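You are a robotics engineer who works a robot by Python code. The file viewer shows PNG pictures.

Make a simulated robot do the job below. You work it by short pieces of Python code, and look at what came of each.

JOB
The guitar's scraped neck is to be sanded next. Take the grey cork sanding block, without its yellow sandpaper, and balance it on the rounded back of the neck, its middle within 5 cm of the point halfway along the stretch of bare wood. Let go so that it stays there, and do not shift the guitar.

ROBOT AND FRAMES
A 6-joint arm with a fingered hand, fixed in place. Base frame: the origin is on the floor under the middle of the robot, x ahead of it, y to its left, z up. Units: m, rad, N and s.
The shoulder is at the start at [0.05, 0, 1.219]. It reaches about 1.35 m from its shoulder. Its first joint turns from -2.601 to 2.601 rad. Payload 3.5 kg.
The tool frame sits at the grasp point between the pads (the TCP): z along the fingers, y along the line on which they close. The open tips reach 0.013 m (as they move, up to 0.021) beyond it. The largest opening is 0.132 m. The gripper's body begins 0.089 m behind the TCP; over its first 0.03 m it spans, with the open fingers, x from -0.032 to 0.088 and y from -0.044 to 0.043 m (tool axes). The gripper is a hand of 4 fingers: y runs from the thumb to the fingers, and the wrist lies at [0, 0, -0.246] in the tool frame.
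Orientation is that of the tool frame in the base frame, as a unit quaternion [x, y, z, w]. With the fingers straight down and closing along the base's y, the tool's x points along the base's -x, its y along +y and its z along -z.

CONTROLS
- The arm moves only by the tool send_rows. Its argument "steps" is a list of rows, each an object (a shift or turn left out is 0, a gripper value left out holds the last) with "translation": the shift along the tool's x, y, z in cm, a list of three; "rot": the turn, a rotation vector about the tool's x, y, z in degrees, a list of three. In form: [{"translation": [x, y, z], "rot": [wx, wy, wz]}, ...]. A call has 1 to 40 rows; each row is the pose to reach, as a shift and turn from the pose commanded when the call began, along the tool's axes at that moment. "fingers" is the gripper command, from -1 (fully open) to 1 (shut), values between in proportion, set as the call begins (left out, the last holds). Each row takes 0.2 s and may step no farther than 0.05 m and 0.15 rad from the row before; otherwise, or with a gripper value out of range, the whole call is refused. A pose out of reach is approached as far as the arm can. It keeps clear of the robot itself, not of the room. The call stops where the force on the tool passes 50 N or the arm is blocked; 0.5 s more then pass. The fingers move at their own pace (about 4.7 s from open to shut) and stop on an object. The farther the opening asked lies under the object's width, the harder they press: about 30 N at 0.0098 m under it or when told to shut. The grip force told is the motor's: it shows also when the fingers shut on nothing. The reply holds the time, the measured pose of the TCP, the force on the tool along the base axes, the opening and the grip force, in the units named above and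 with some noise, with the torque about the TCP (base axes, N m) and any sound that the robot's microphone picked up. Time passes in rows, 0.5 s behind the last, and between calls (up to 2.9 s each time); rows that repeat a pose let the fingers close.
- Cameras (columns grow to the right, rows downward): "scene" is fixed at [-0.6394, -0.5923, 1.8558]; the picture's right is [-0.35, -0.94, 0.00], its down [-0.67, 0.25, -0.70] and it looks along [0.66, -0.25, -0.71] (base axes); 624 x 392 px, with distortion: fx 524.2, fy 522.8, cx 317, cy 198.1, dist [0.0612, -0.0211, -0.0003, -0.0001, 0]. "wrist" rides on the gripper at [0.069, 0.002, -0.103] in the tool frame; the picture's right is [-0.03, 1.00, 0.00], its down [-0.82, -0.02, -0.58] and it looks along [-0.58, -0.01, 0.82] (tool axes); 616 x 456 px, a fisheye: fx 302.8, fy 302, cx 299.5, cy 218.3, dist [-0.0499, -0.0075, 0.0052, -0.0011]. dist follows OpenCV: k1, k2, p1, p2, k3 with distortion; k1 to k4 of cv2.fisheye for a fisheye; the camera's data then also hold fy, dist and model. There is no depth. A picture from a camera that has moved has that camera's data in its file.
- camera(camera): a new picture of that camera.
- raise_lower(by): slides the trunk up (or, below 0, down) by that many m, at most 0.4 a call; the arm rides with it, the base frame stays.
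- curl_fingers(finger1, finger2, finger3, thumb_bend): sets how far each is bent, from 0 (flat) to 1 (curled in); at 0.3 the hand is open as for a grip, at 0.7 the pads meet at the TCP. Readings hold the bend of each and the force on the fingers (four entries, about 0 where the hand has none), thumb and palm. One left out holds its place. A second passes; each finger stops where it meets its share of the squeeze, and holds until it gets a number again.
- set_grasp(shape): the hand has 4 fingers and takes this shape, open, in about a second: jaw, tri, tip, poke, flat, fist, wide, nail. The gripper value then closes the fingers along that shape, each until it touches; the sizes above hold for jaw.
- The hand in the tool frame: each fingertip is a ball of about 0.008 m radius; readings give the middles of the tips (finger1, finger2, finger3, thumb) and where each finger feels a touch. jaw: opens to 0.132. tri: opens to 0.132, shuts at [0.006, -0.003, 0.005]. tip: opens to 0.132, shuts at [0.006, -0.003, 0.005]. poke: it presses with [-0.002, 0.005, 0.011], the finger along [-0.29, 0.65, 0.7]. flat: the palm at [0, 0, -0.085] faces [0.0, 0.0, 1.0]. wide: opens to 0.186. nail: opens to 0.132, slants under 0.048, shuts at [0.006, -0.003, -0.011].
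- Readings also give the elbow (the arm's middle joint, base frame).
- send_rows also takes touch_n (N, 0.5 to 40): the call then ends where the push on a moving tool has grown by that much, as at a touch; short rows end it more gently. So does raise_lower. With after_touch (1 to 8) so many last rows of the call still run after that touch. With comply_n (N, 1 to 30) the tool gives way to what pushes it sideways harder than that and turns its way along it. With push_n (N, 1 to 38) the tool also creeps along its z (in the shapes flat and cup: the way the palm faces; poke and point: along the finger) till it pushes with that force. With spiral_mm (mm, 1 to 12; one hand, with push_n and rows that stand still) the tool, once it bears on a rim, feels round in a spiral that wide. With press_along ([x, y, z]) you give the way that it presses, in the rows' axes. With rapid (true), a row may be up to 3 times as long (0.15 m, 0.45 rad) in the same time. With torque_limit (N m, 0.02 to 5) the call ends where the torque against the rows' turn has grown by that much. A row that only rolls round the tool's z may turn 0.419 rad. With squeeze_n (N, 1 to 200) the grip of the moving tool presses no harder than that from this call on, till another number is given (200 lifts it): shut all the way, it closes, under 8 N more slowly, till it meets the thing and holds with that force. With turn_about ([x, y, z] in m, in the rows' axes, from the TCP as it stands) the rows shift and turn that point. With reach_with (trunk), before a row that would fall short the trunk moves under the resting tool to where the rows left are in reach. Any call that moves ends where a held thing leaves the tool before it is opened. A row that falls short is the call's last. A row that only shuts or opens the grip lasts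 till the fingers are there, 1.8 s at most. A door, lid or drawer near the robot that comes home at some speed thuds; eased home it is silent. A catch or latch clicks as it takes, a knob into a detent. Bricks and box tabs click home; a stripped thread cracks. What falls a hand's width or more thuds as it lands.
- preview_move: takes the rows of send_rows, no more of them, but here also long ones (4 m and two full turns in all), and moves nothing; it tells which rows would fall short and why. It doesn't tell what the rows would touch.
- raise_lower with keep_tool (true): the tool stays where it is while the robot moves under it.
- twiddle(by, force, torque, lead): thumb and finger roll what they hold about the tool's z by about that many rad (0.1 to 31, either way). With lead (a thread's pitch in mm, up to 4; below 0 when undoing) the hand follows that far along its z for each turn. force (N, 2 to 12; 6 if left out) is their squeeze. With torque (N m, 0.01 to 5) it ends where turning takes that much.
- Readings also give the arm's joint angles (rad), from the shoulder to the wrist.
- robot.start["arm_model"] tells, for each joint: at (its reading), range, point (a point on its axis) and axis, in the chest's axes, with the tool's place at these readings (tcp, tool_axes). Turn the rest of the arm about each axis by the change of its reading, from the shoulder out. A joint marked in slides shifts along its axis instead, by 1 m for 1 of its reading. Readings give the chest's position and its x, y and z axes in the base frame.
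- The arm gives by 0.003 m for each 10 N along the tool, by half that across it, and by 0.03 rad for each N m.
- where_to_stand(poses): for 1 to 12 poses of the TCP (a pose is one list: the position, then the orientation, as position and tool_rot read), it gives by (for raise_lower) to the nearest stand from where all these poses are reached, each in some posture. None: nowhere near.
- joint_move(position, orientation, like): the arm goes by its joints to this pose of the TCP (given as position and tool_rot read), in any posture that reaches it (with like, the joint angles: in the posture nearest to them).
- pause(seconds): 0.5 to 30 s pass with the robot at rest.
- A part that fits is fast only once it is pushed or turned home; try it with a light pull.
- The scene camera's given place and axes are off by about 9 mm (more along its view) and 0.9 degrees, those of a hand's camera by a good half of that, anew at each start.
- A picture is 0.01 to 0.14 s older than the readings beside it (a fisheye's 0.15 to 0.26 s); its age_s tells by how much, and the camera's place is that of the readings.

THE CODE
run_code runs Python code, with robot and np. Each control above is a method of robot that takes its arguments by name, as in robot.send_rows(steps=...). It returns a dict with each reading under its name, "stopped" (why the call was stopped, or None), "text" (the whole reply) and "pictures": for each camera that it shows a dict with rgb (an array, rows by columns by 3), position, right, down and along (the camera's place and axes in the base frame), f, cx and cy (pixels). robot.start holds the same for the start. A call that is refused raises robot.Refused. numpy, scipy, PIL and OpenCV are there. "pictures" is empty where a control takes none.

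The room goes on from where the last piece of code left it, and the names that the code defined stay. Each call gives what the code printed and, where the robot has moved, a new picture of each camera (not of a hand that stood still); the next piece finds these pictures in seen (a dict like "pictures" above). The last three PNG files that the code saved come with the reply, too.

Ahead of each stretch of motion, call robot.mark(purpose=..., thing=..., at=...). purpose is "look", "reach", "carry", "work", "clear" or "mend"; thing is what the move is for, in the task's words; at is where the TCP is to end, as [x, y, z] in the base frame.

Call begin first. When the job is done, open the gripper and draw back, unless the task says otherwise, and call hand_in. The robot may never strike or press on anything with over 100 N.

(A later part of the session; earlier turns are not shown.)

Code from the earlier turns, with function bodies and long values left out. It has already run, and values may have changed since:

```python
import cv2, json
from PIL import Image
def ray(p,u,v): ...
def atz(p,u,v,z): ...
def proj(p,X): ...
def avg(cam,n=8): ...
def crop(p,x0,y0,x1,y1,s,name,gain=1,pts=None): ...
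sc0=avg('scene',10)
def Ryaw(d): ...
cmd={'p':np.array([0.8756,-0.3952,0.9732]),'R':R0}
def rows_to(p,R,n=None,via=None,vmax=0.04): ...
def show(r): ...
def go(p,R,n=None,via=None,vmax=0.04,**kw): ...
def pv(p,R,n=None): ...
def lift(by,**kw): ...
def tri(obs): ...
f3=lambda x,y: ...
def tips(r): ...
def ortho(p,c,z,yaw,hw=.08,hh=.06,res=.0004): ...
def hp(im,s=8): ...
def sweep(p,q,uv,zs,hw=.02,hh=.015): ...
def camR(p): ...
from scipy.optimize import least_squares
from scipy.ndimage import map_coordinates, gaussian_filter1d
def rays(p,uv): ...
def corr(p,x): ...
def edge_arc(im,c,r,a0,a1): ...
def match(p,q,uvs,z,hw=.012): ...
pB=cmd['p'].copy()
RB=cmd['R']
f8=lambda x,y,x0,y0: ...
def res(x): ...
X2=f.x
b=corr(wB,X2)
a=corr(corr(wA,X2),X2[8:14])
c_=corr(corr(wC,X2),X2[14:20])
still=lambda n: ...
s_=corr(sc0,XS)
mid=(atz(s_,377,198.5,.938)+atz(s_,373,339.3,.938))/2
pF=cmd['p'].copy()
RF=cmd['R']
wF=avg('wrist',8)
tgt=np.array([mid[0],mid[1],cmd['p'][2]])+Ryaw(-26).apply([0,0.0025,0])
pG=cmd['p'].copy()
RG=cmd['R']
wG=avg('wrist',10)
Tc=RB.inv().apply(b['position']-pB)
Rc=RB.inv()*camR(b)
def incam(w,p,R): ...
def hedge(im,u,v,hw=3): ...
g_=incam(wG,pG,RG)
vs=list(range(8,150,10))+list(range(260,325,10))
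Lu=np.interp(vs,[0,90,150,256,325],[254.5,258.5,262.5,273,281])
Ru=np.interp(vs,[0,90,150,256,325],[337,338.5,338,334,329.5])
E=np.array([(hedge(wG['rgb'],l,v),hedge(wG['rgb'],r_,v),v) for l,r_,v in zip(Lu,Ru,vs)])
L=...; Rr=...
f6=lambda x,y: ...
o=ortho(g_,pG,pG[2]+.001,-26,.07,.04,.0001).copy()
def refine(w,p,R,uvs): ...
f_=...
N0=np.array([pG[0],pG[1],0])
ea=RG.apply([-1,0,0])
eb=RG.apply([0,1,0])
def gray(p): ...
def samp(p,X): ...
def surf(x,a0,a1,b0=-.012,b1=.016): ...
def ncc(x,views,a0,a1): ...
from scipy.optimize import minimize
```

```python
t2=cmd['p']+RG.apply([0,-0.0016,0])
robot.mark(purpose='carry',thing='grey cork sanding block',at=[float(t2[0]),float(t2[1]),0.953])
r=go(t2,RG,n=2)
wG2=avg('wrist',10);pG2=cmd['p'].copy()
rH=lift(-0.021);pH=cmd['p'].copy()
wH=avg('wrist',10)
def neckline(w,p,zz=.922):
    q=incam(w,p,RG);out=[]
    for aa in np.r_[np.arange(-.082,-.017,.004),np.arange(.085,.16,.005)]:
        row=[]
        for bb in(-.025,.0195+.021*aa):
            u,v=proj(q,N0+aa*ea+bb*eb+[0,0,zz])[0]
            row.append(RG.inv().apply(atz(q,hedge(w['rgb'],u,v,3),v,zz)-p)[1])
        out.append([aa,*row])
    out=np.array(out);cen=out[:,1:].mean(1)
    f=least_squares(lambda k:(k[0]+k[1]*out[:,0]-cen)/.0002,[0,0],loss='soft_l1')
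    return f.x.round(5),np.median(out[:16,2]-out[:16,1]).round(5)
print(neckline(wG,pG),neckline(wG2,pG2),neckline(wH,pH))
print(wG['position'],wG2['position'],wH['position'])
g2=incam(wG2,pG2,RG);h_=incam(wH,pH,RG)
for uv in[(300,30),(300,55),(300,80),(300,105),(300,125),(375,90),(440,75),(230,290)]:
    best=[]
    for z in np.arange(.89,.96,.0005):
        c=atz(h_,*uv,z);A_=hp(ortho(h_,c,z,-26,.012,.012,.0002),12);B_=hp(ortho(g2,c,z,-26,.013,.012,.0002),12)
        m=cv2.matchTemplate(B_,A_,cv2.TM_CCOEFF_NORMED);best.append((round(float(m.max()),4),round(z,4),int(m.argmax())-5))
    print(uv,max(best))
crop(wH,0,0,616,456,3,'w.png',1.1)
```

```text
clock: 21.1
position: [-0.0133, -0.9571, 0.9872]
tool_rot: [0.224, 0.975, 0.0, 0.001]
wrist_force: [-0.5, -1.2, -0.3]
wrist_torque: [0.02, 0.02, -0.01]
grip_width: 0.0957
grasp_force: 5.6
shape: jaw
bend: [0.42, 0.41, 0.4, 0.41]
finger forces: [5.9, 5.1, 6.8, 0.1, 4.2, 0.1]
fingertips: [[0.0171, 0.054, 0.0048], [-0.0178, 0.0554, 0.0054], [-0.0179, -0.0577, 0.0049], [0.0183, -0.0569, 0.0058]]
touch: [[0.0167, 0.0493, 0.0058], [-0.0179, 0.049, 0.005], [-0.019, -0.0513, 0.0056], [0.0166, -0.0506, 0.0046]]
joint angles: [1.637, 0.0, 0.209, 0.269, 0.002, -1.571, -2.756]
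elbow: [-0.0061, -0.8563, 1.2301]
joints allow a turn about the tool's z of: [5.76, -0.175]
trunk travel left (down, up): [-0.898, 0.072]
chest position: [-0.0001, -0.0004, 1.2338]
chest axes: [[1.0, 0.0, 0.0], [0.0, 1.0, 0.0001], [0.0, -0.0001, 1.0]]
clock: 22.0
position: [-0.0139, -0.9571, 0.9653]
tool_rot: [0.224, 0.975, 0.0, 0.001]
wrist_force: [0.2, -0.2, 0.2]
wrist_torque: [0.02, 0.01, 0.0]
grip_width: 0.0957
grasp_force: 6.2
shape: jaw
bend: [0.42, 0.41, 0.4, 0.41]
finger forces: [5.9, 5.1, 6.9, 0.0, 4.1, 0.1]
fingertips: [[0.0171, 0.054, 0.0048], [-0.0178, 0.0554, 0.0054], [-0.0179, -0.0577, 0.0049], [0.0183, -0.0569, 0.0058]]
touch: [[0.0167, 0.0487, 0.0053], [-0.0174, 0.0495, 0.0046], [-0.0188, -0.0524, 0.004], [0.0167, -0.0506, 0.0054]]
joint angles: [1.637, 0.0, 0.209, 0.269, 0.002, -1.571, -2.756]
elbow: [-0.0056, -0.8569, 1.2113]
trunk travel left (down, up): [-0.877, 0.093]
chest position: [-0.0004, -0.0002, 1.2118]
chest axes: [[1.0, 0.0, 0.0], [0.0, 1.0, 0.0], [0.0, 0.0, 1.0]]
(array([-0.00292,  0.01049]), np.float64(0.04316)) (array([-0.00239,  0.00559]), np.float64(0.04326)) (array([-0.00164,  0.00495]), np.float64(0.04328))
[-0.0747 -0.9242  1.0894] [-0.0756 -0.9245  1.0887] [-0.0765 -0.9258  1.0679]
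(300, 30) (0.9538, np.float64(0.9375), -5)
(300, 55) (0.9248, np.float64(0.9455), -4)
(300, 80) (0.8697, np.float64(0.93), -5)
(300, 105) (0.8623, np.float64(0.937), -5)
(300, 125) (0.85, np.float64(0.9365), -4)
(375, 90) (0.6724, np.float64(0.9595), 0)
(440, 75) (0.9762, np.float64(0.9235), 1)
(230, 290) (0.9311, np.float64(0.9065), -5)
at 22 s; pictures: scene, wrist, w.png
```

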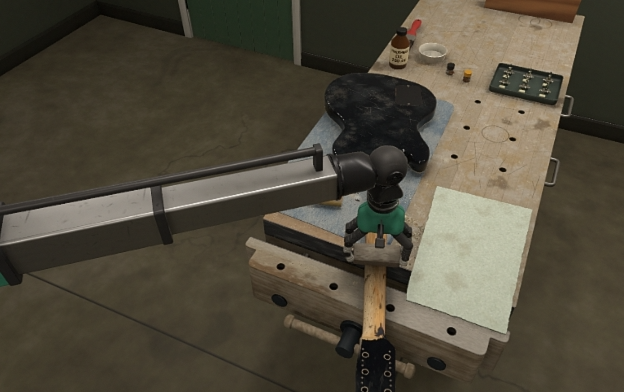

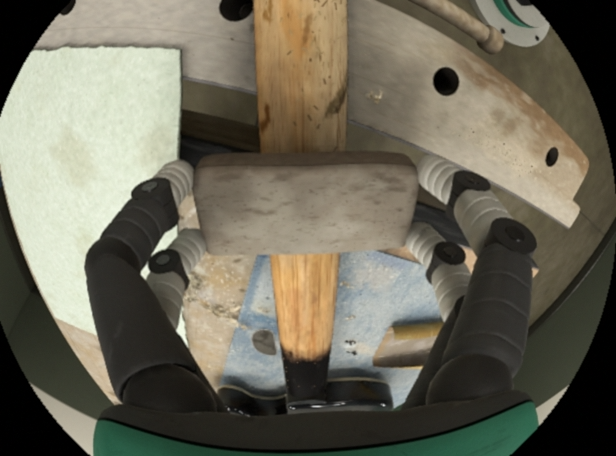

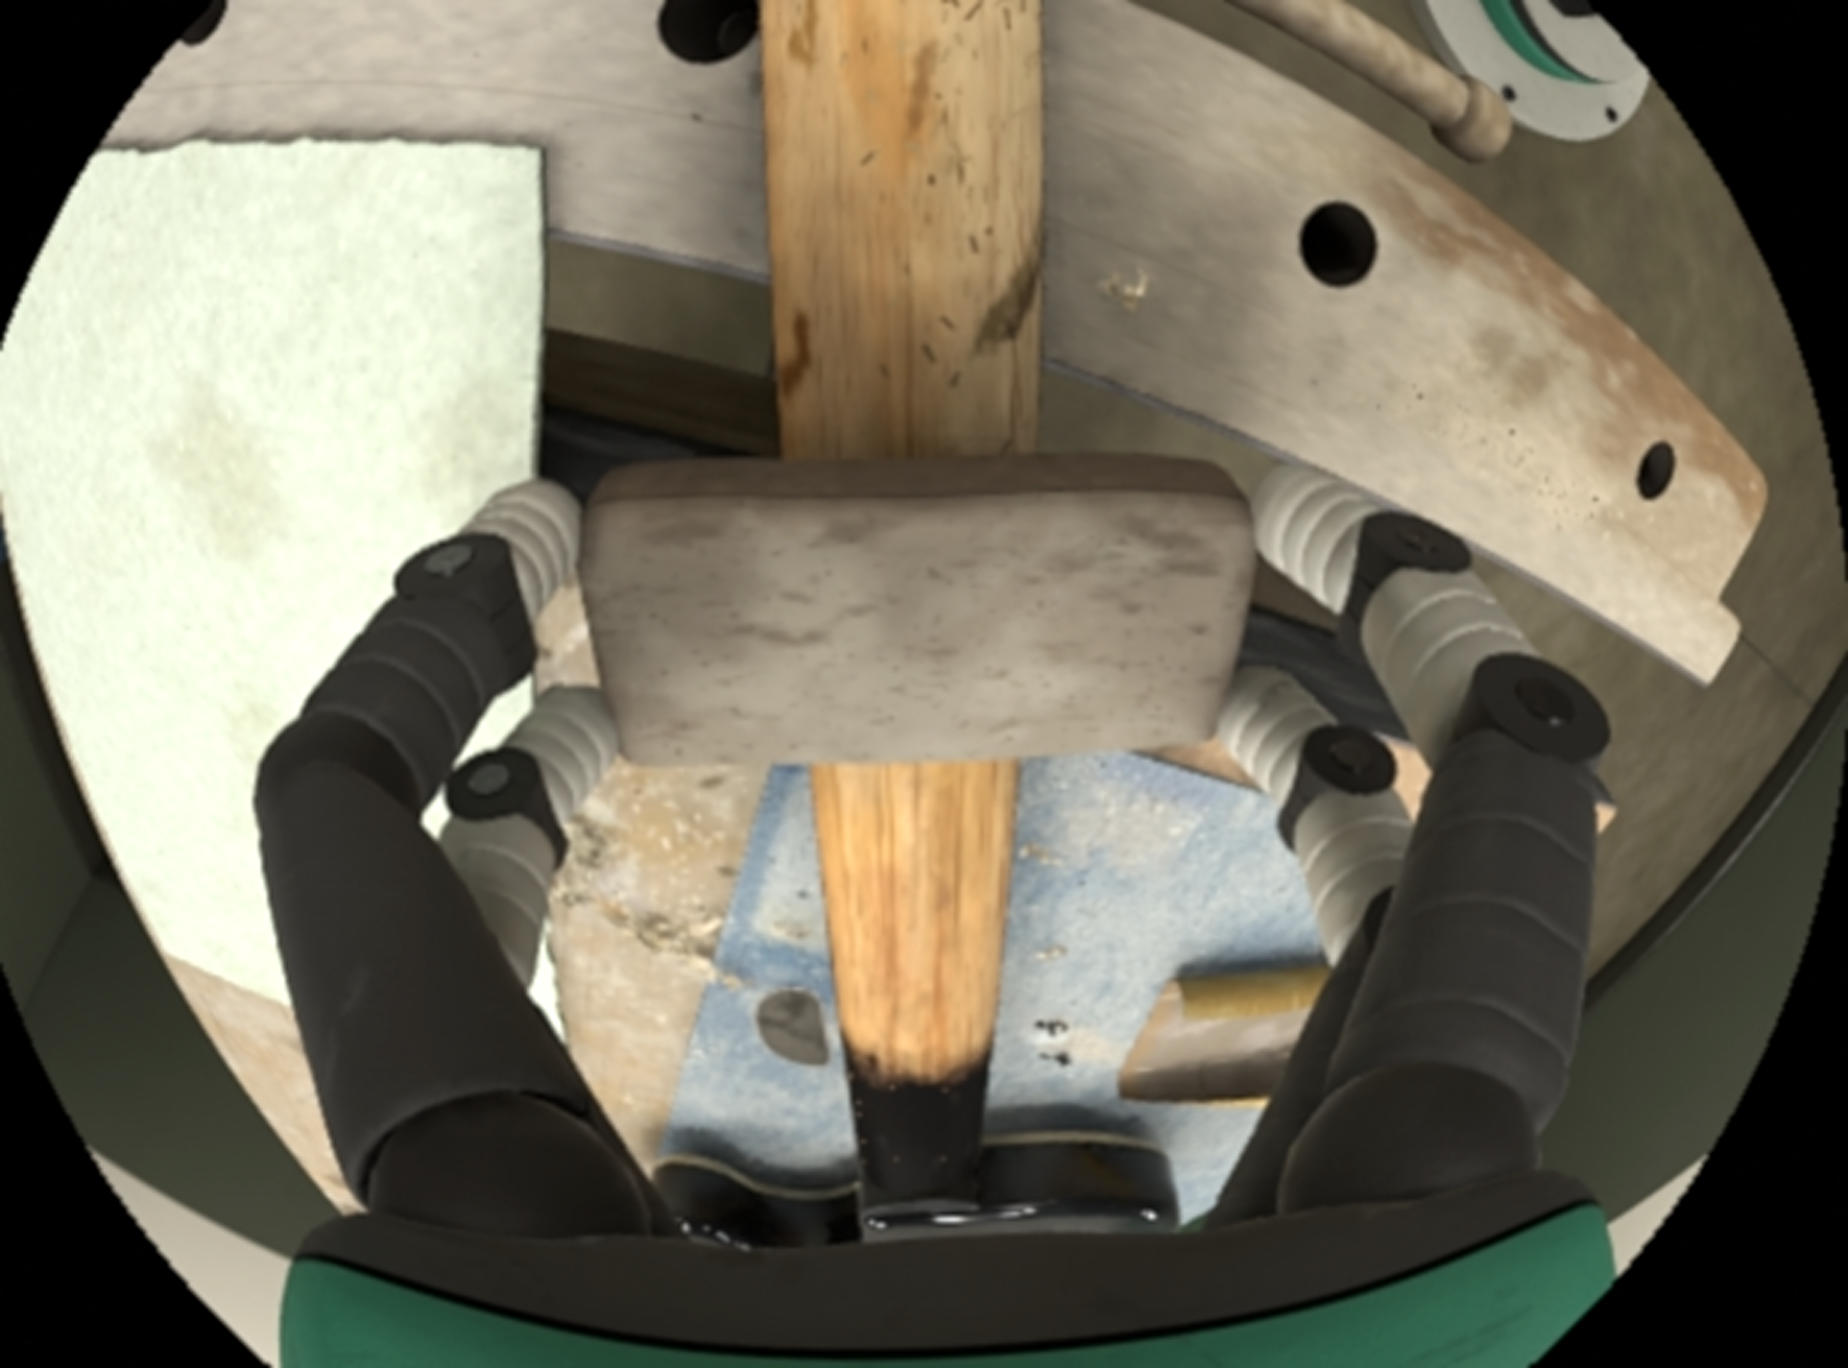

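```python
rI=lift(-0.0128,touch_n=1.5)
wI=avg('wrist',10);pI=cmd['p'].copy()
print(neckline(wI,pI),wI['position'])
crop(wI,130,80,490,320,5,'w.png',1.3)
```

```text
clock: 23.7
position: [-0.0128, -0.9565, 0.9543]
tool_rot: [0.225, 0.974, 0.0, 0.001]
wrist_force: [0.0, 0.1, 0.9]
wrist_torque: [-0.01, -0.01, 0.03]
grip_width: 0.0956
grasp_force: 6.1
shape: jaw
bend: [0.42, 0.42, 0.4, 0.41]
finger forces: [6.1, 5.1, 6.9, 0.1, 4.4, 0.0]
fingertips: [[0.0171, 0.054, 0.0048], [-0.0178, 0.0554, 0.0054], [-0.0179, -0.0577, 0.0049], [0.0183, -0.0569, 0.0058]]
touch: [[0.0175, 0.0495, 0.0051], [-0.0179, 0.0493, 0.0051], [-0.0188, -0.0517, 0.0051], [0.0165, -0.0514, 0.0054]]
joint angles: [1.637, 0.0, 0.209, 0.269, 0.002, -1.571, -2.758]
elbow: [-0.0059, -0.8579, 1.203]
trunk travel left (down, up): [-0.865, 0.105]
chest position: [-0.0002, 0.0001, 1.2003]
chest axes: [[1.0, 0.0, 0.0], [0.0, 1.0, 0.0], [0.0, 0.0, 1.0]]
stopped: the force on the tool changed by as much as was asked; the commanded pose is now the measured one
(array([-0.00164,  0.00423]), np.float64(0.0433)) [-0.0749 -0.9247  1.0565]
at 24 s; pictures: scene, wrist, w.png
```

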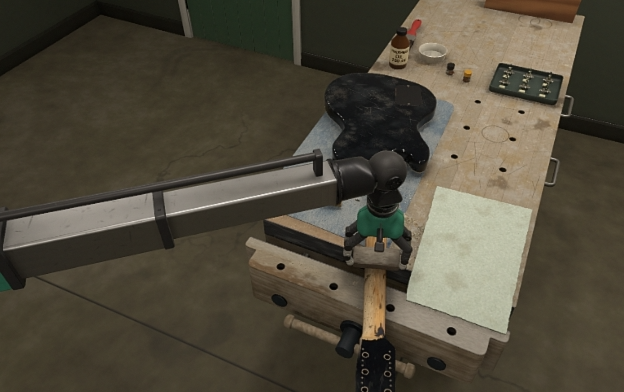

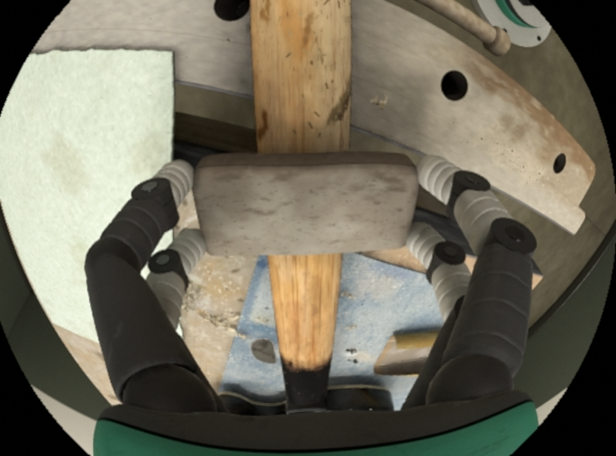

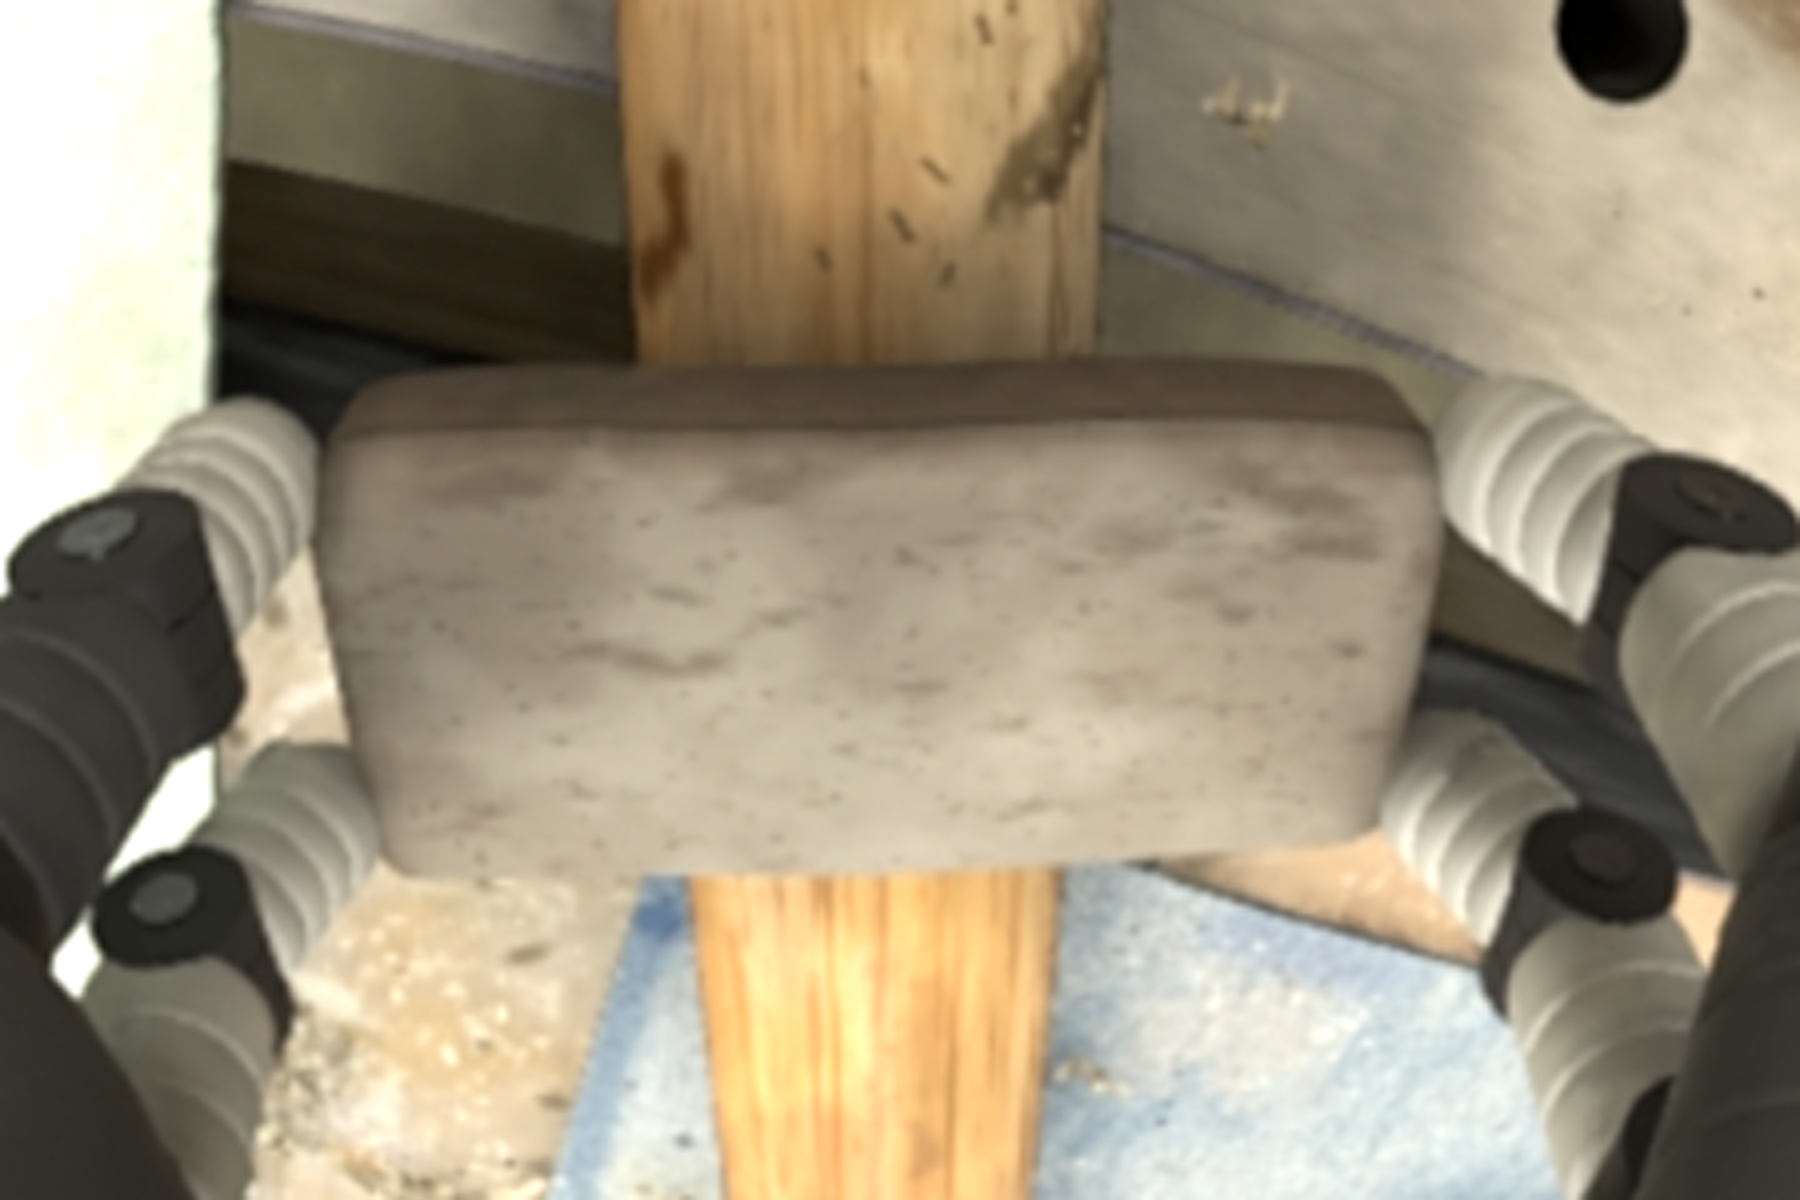

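```python
robot.mark(purpose='clear',thing='grey cork sanding block',at=[float(t2[0]),float(t2[1]),1.044])
rJ=robot.send_rows(steps=still(4),fingers=-0.85);print(rJ['text'])
wJ=avg('wrist',6);sJ=avg('scene',6)
crop(wJ,130,80,490,320,5,'w.png',1.3)
crop(sJ,330,215,425,290,12,'s.png',1.3)
```

```text
clock: 25.7
position: [-0.0128, -0.9565, 0.9542]
tool_rot: [0.224, 0.975, 0.0, 0.001]
wrist_force: [0.1, 0.7, 0.0]
mean force: [0.17, 0.19, 0.19]
wrist_torque: [-0.02, -0.01, -0.03]
grip_width: 0.1213
grasp_force: 0.1
shape: jaw
bend: [0.33, 0.33, 0.33, 0.33]
finger forces: [0.1, 0.0, 0.0, 0.0, 0.1, 0.0]
fingertips: [[0.0181, 0.069, 0.0051], [-0.0185, 0.0688, 0.0048], [-0.0184, -0.0691, 0.0053], [0.0176, -0.0686, 0.0048]]
joint angles: [1.637, 0.0, 0.209, 0.269, 0.002, -1.571, -2.758]
elbow: [-0.0046, -0.8578, 1.2003]
joints allow a turn about the tool's z of: [5.76, -0.175]
trunk travel left (down, up): [-0.865, 0.105]
chest position: [-0.0002, 0.0001, 1.2002]
chest axes: [[1.0, 0.0, 0.0], [0.0, 1.0, 0.0], [0.0, 0.0, 1.0]]
at 26 s; pictures: scene, wrist, w.png, s.png
```

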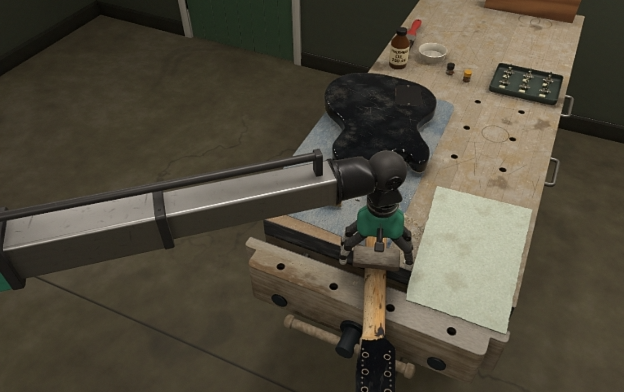

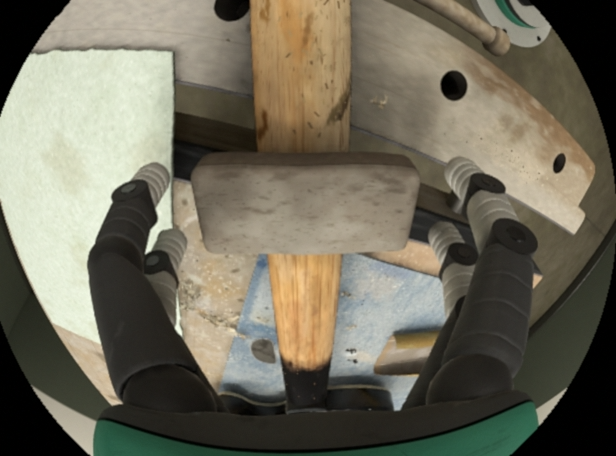

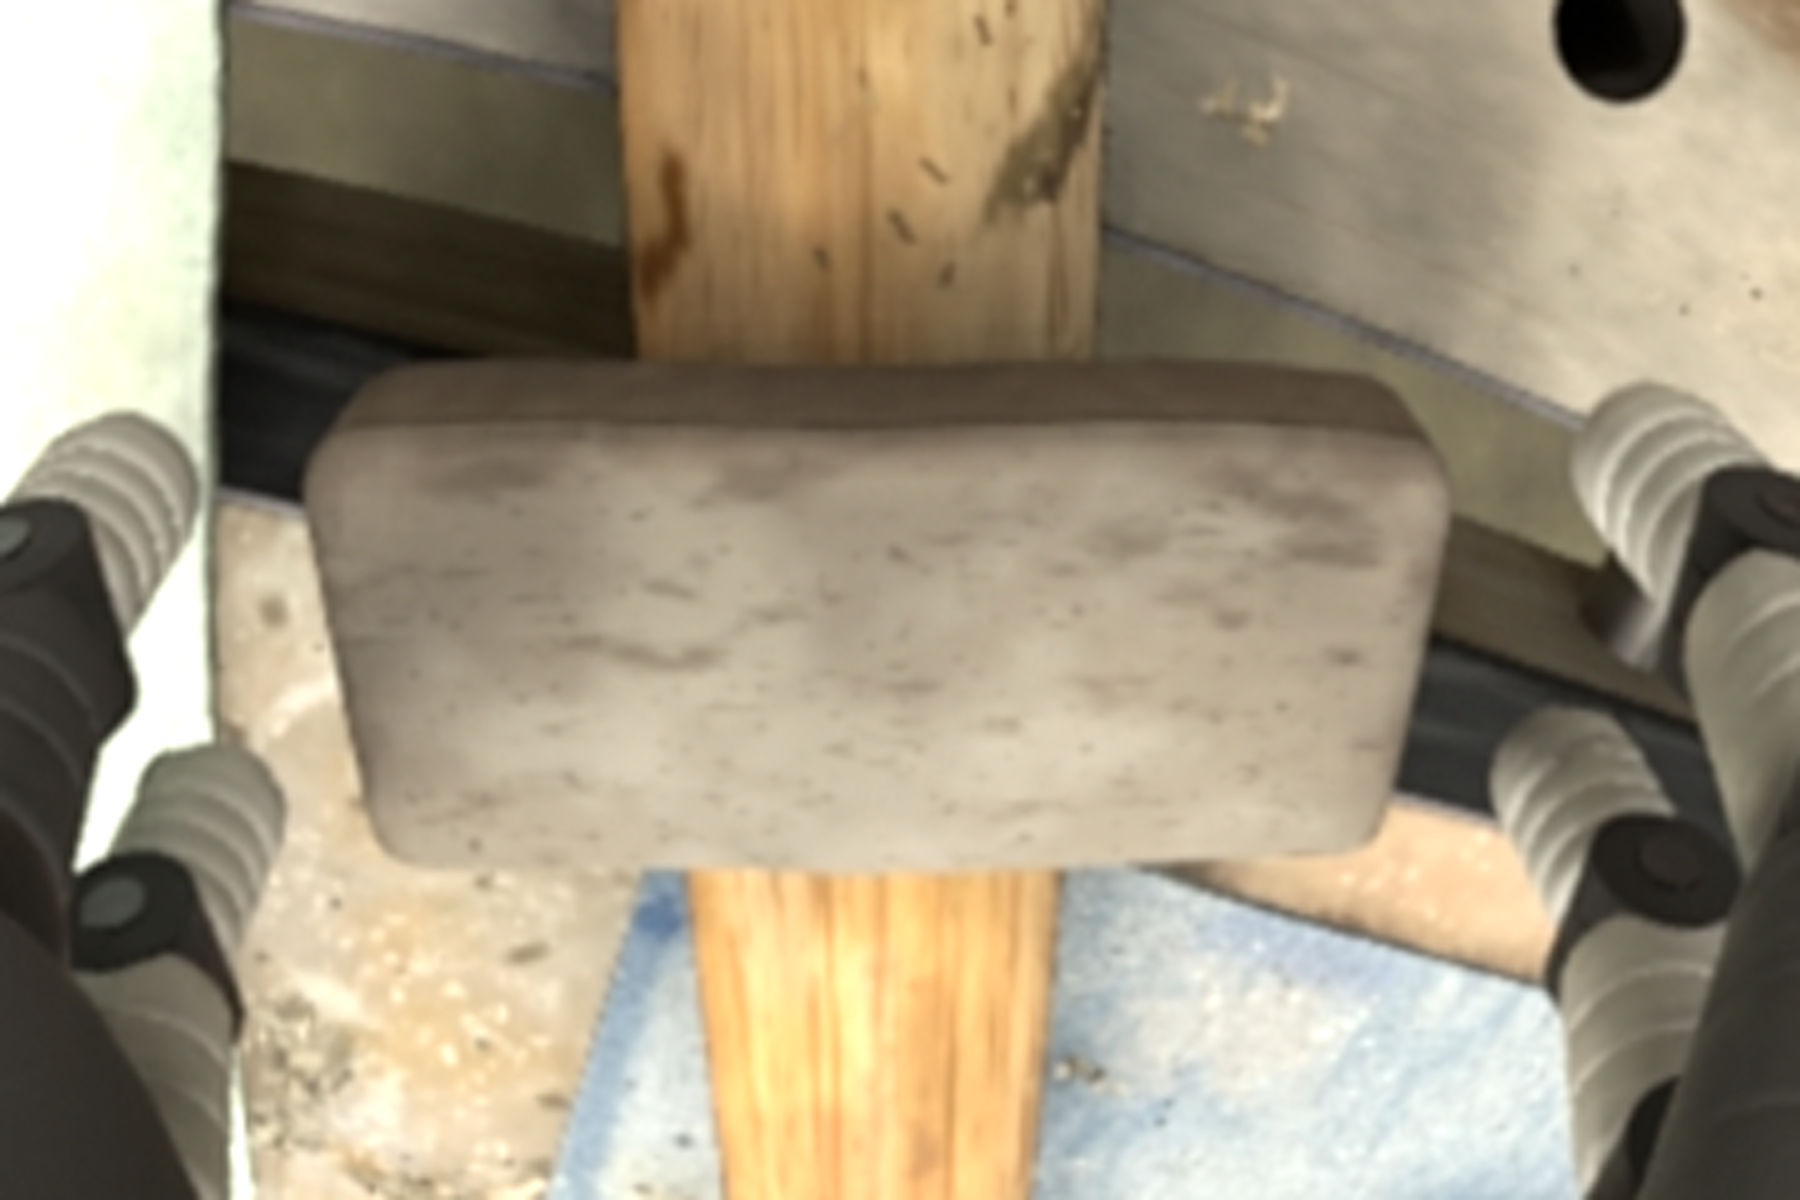

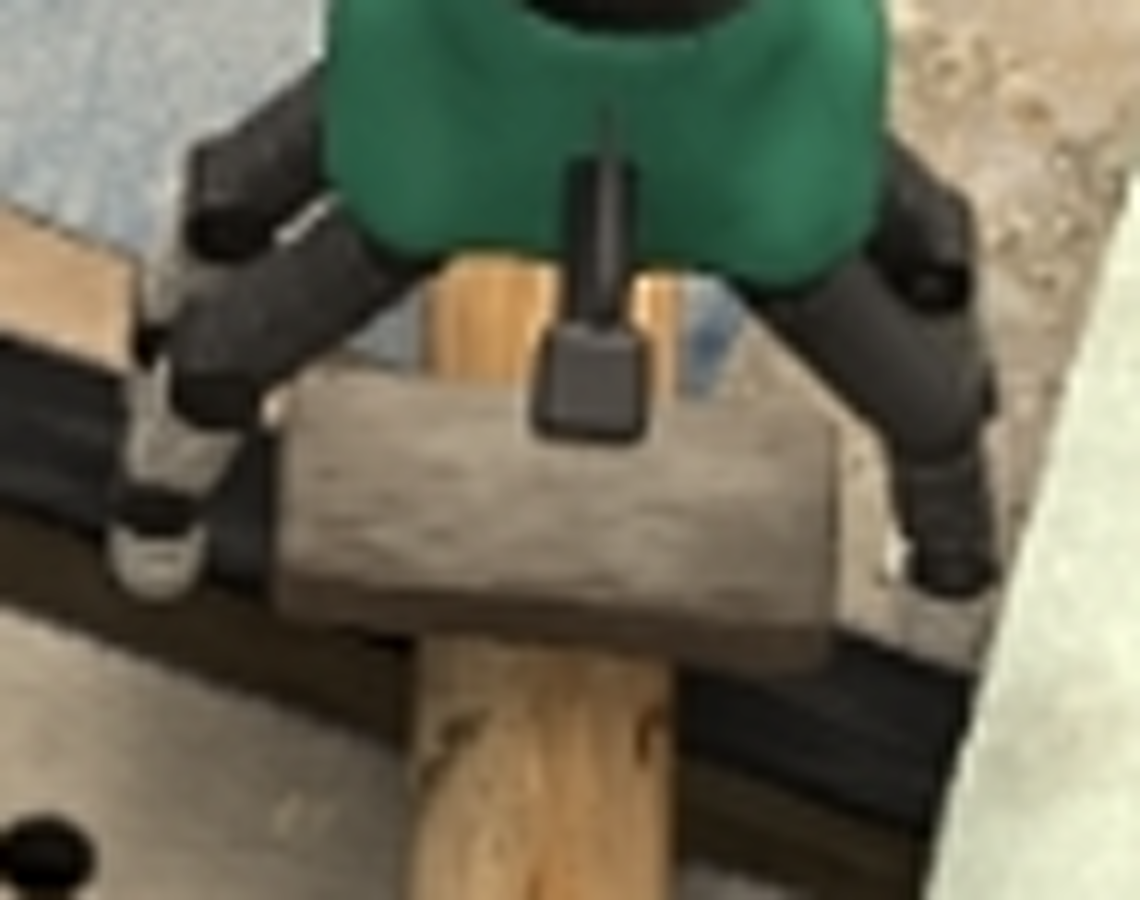

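```python
end=np.array([cmd['p'][0]+0.01,cmd['p'][1]+0.12,cmd['p'][2]+0.09])
robot.mark(purpose='clear',thing='grey cork sanding block',at=[float(v) for v in end])
rK=lift(0.09);wK=avg('wrist',4);sK=avg('scene',6);pK=cmd['p'].copy()
rL=go([end[0],end[1],cmd['p'][2]],RG,vmax=.035,fingers=-1)
sL=avg('scene',8)
crop(np.hstack([p['rgb'][160:392,285:440] for p in(sc0,sK,sL)]),0,0,465,232,4,'s.png',1.2)
def sh(p,q,x0,y0,x1,y1): return np.round(cv2.phaseCorrelate(gray(p)[y0:y1,x0:x1].copy(),gray(q)[y0:y1,x0:x1].copy(),cv2.createHanningWindow((x1-x0,y1-y0),cv2.CV_32F))[0],2)
print('head',sh(sc0,sL,350,328,414,392),'body',sh(sc0,sL,380,70,444,134),'block ends',sh(sK,sL,348,240,380,272),sh(sK,sL,376,240,408,272))
print('block middle',atz(s_,376,256,.955),'bare middle',mid)
```

```text
clock: 27.3
position: [-0.0133, -0.9568, 1.0445]
tool_rot: [0.224, 0.975, 0.0, 0.001]
wrist_force: [-0.7, -0.3, -1.0]
wrist_torque: [0.03, 0.02, 0.02]
grip_width: 0.1214
grasp_force: 0.2
shape: jaw
bend: [0.33, 0.33, 0.33, 0.33]
finger forces: [0.1, 0.1, 0.0, 0.0, 0.0, 0.0]
fingertips: [[0.0181, 0.069, 0.0051], [-0.0185, 0.0688, 0.0048], [-0.0184, -0.0691, 0.0053], [0.0176, -0.0686, 0.0048]]
joint angles: [1.637, 0.0, 0.209, 0.269, 0.002, -1.571, -2.758]
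elbow: [-0.0085, -0.8568, 1.29]
trunk travel left (down, up): [-0.955, 0.015]
chest position: [0.001, 0.0012, 1.2908]
chest axes: [[1.0, 0.0, 0.0], [0.0, 1.0, 0.0001], [0.0, -0.0001, 1.0]]
clock: 28.9
position: [-0.0036, -0.8368, 1.0445]
tool_rot: [0.224, 0.975, 0.0, 0.001]
wrist_force: [-0.8, -0.6, -0.9]
wrist_torque: [0.01, -0.02, 0.0]
grip_width: 0.1316
grasp_force: 0.0
shape: jaw
bend: [0.3, 0.3, 0.3, 0.3]
finger forces: [0.0, 0.1, 0.0, 0.0, 0.0, 0.1]
fingertips: [[0.0179, 0.0738, 0.005], [-0.0178, 0.0737, 0.0052], [-0.0188, -0.074, 0.0053], [0.0176, -0.0744, 0.0052]]
joint angles: [1.635, 0.0, 0.152, 0.208, 0.002, -1.571, -2.756]
elbow: [0.0022, -0.7343, 1.2903]
joints allow a turn about the tool's z of: [5.76, -0.175]
trunk travel left (down, up): [-0.955, 0.015]
chest position: [0.001, 0.0013, 1.2908]
chest axes: [[1.0, 0.0, 0.0], [0.0, 1.0, 0.0], [0.0, 0.0, 1.0]]
head [-0.   -0.02] body [-0.   -0.03] block ends [-0.04  0.26] [0.01 0.16]
block middle [-0.01471488 -0.95734631  0.955     ] bare middle [-0.01357773 -0.95740402  0.938     ]
at 29 s; pictures: scene, wrist, s.png
```

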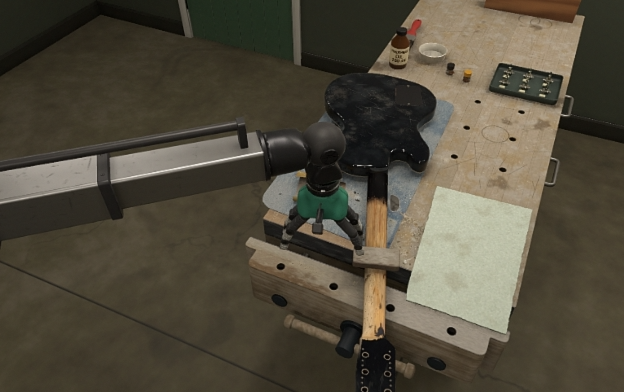

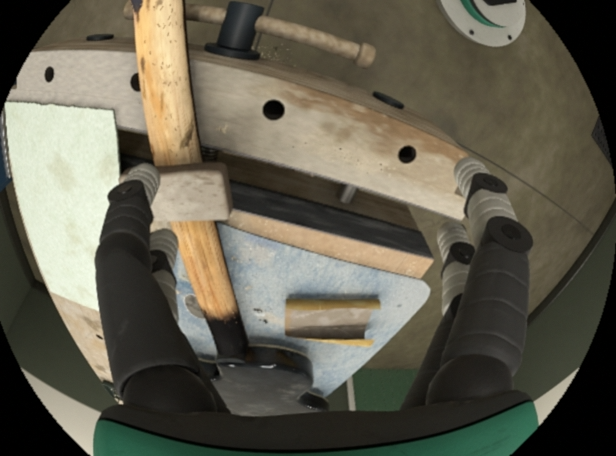

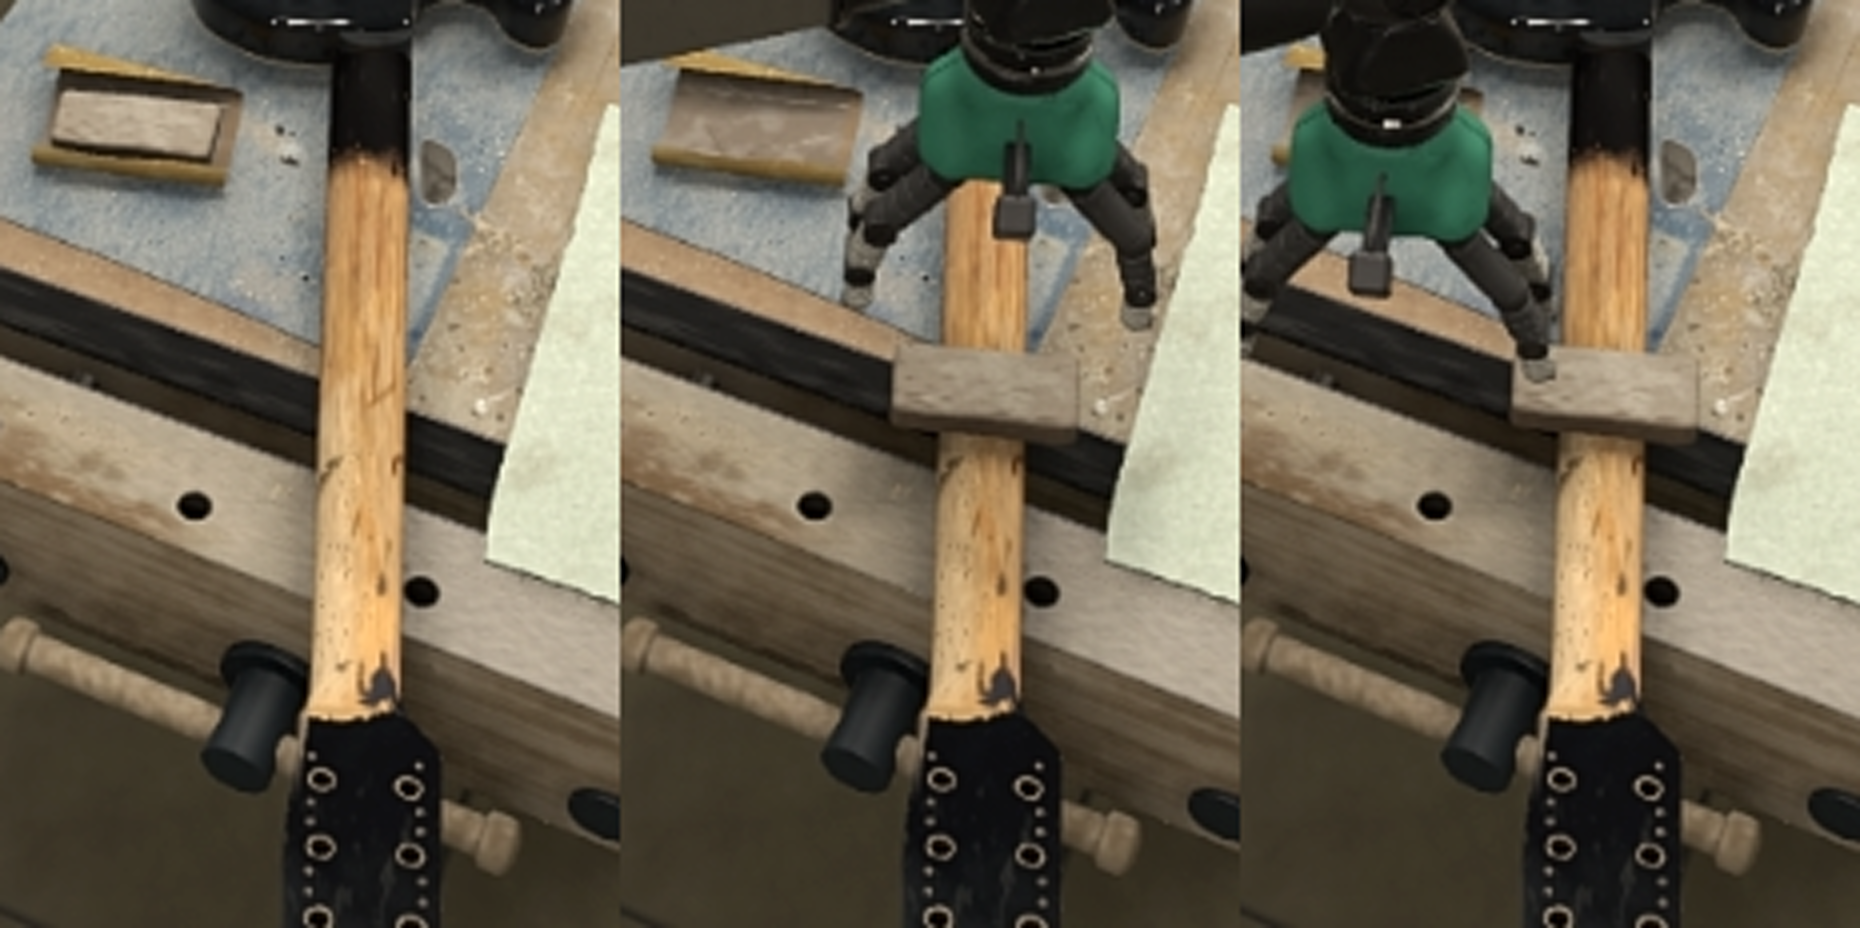

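```python
wL=avg('wrist',8);pL=cmd['p'].copy()
pI2=np.array([pI[0],pI[1],.9540])
vw=[incam(wI,pI2,RG),incam(wJ,pI2,RG),incam(wK,pK,RG),incam(wL,pL,RG)]
os_=[ortho(q,pI2,.955,-26,.065,.05,.00015) for q in vw]
Image.fromarray(np.vstack([np.hstack(os_[:2]),np.hstack(os_[2:])])).save('o.png')
crop(np.vstack([p['rgb'][238:280,340:415] for p in(sJ,sK,sL)]),0,0,75,126,11,'s.png',1.3)
```

```text
at 29 s; pictures: o.png, s.png
```

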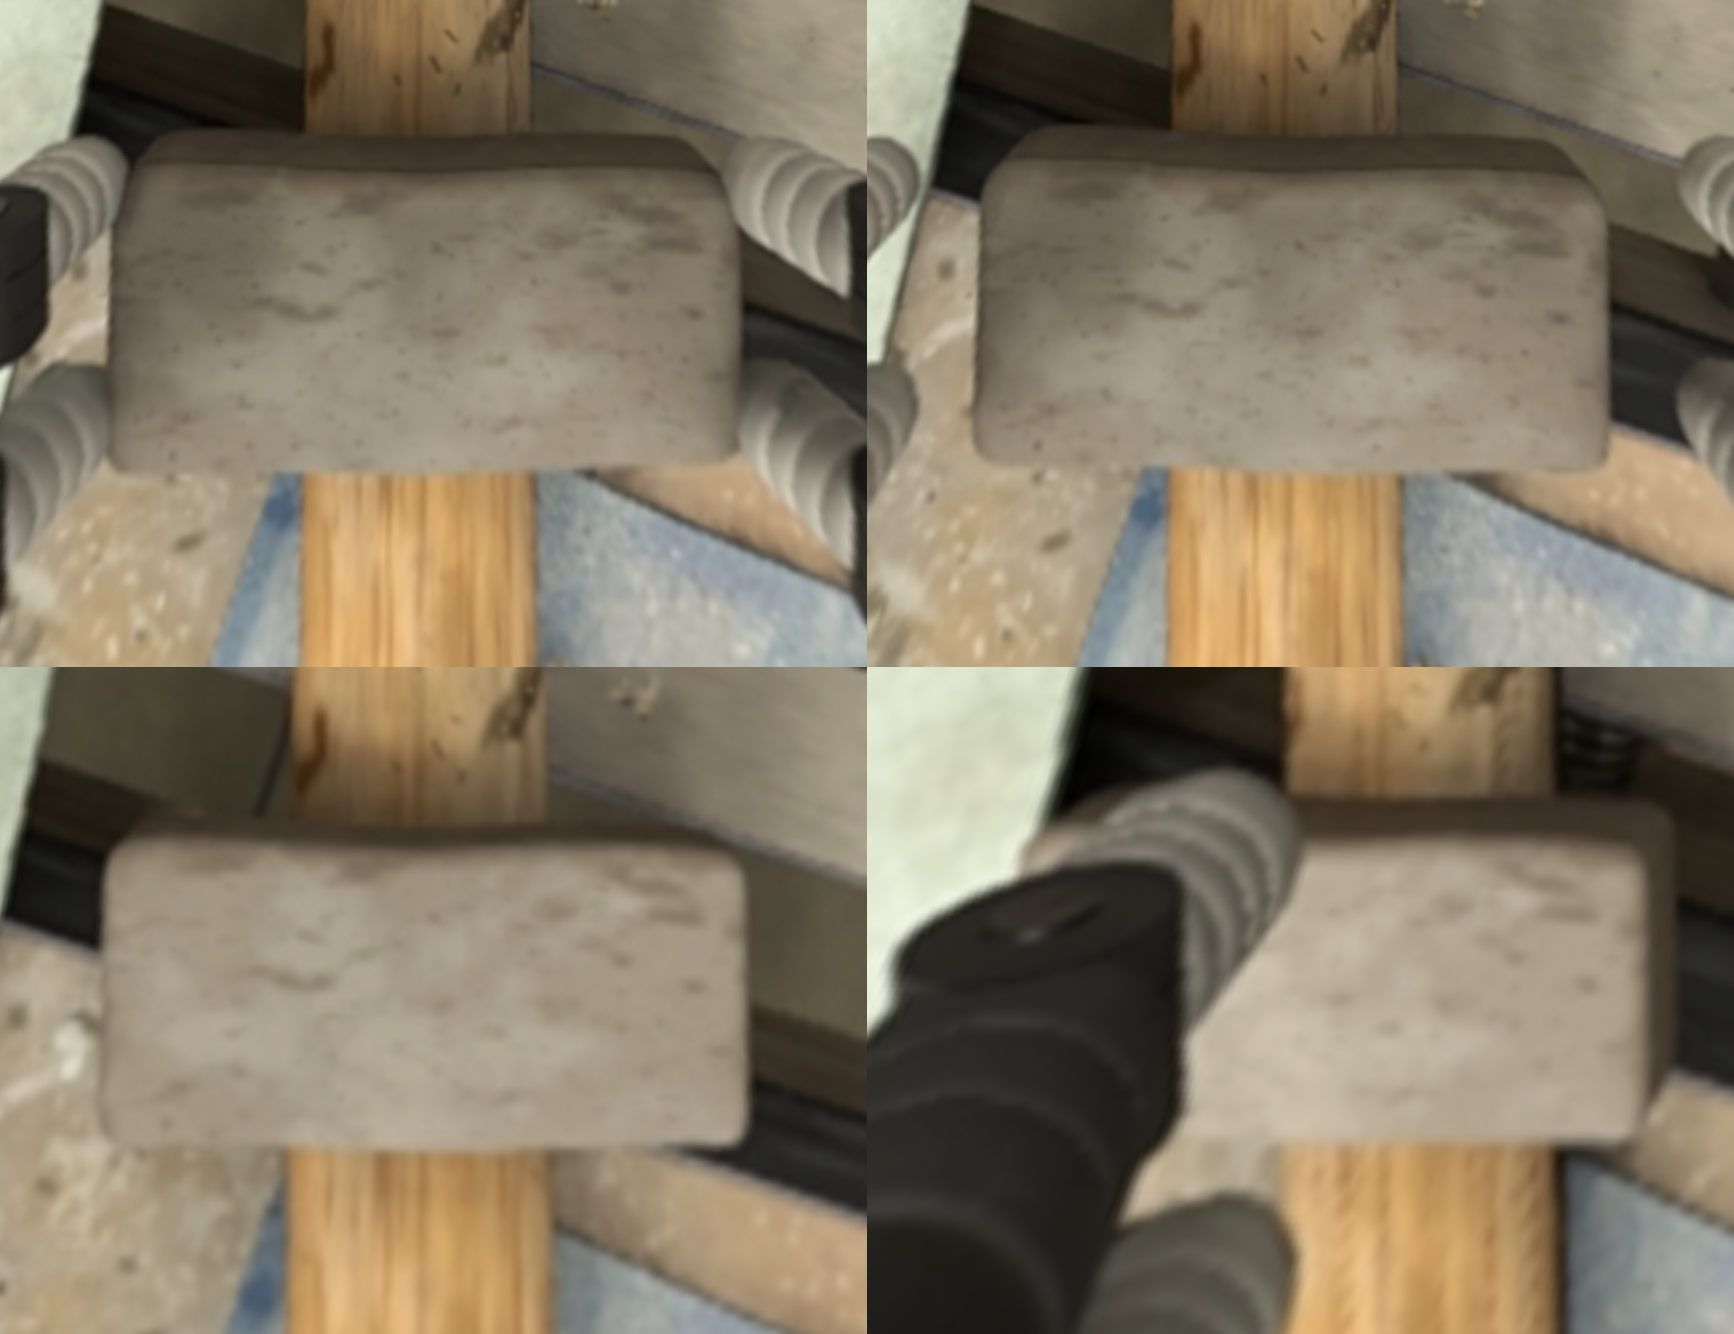

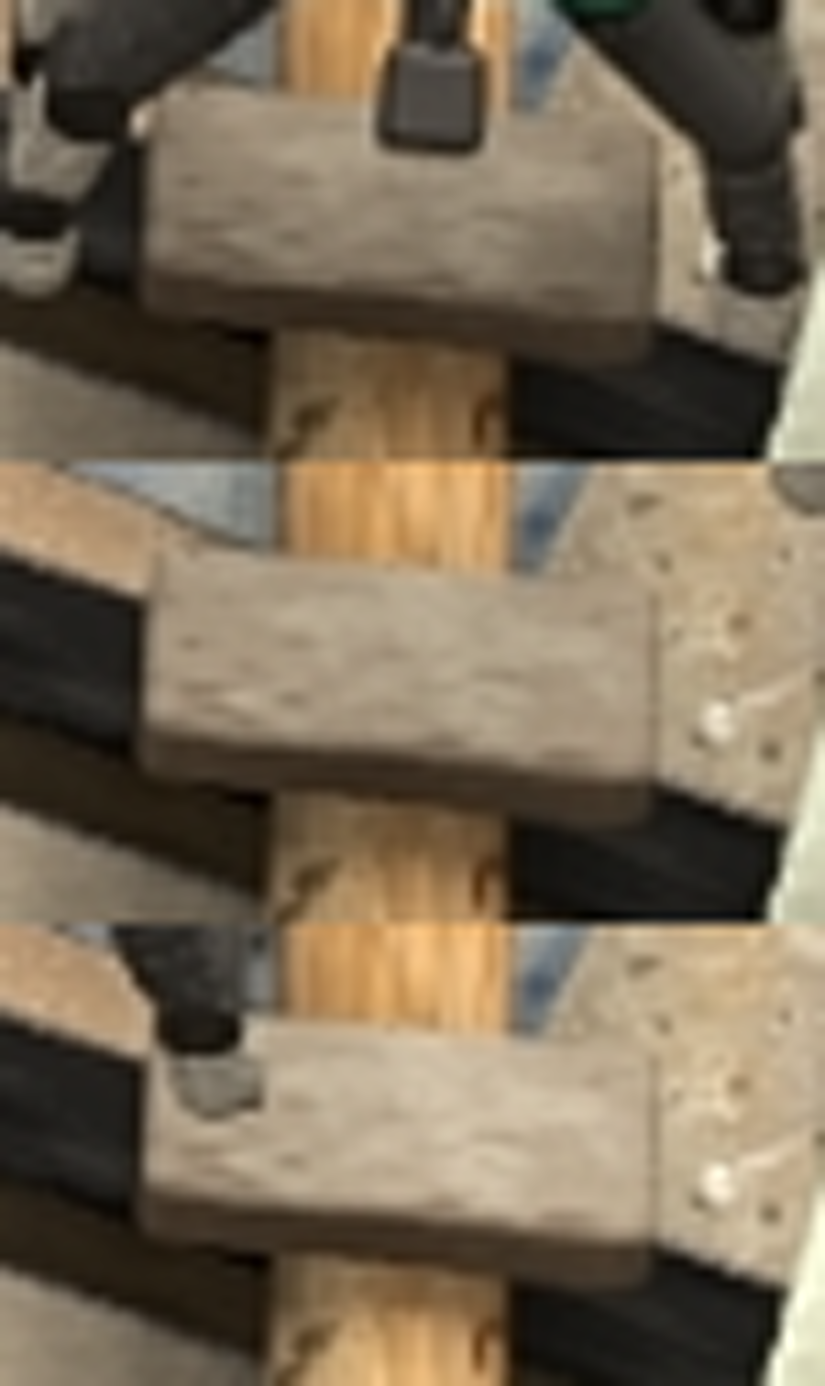

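Request:
hand_in()

```text
Handed in.
```

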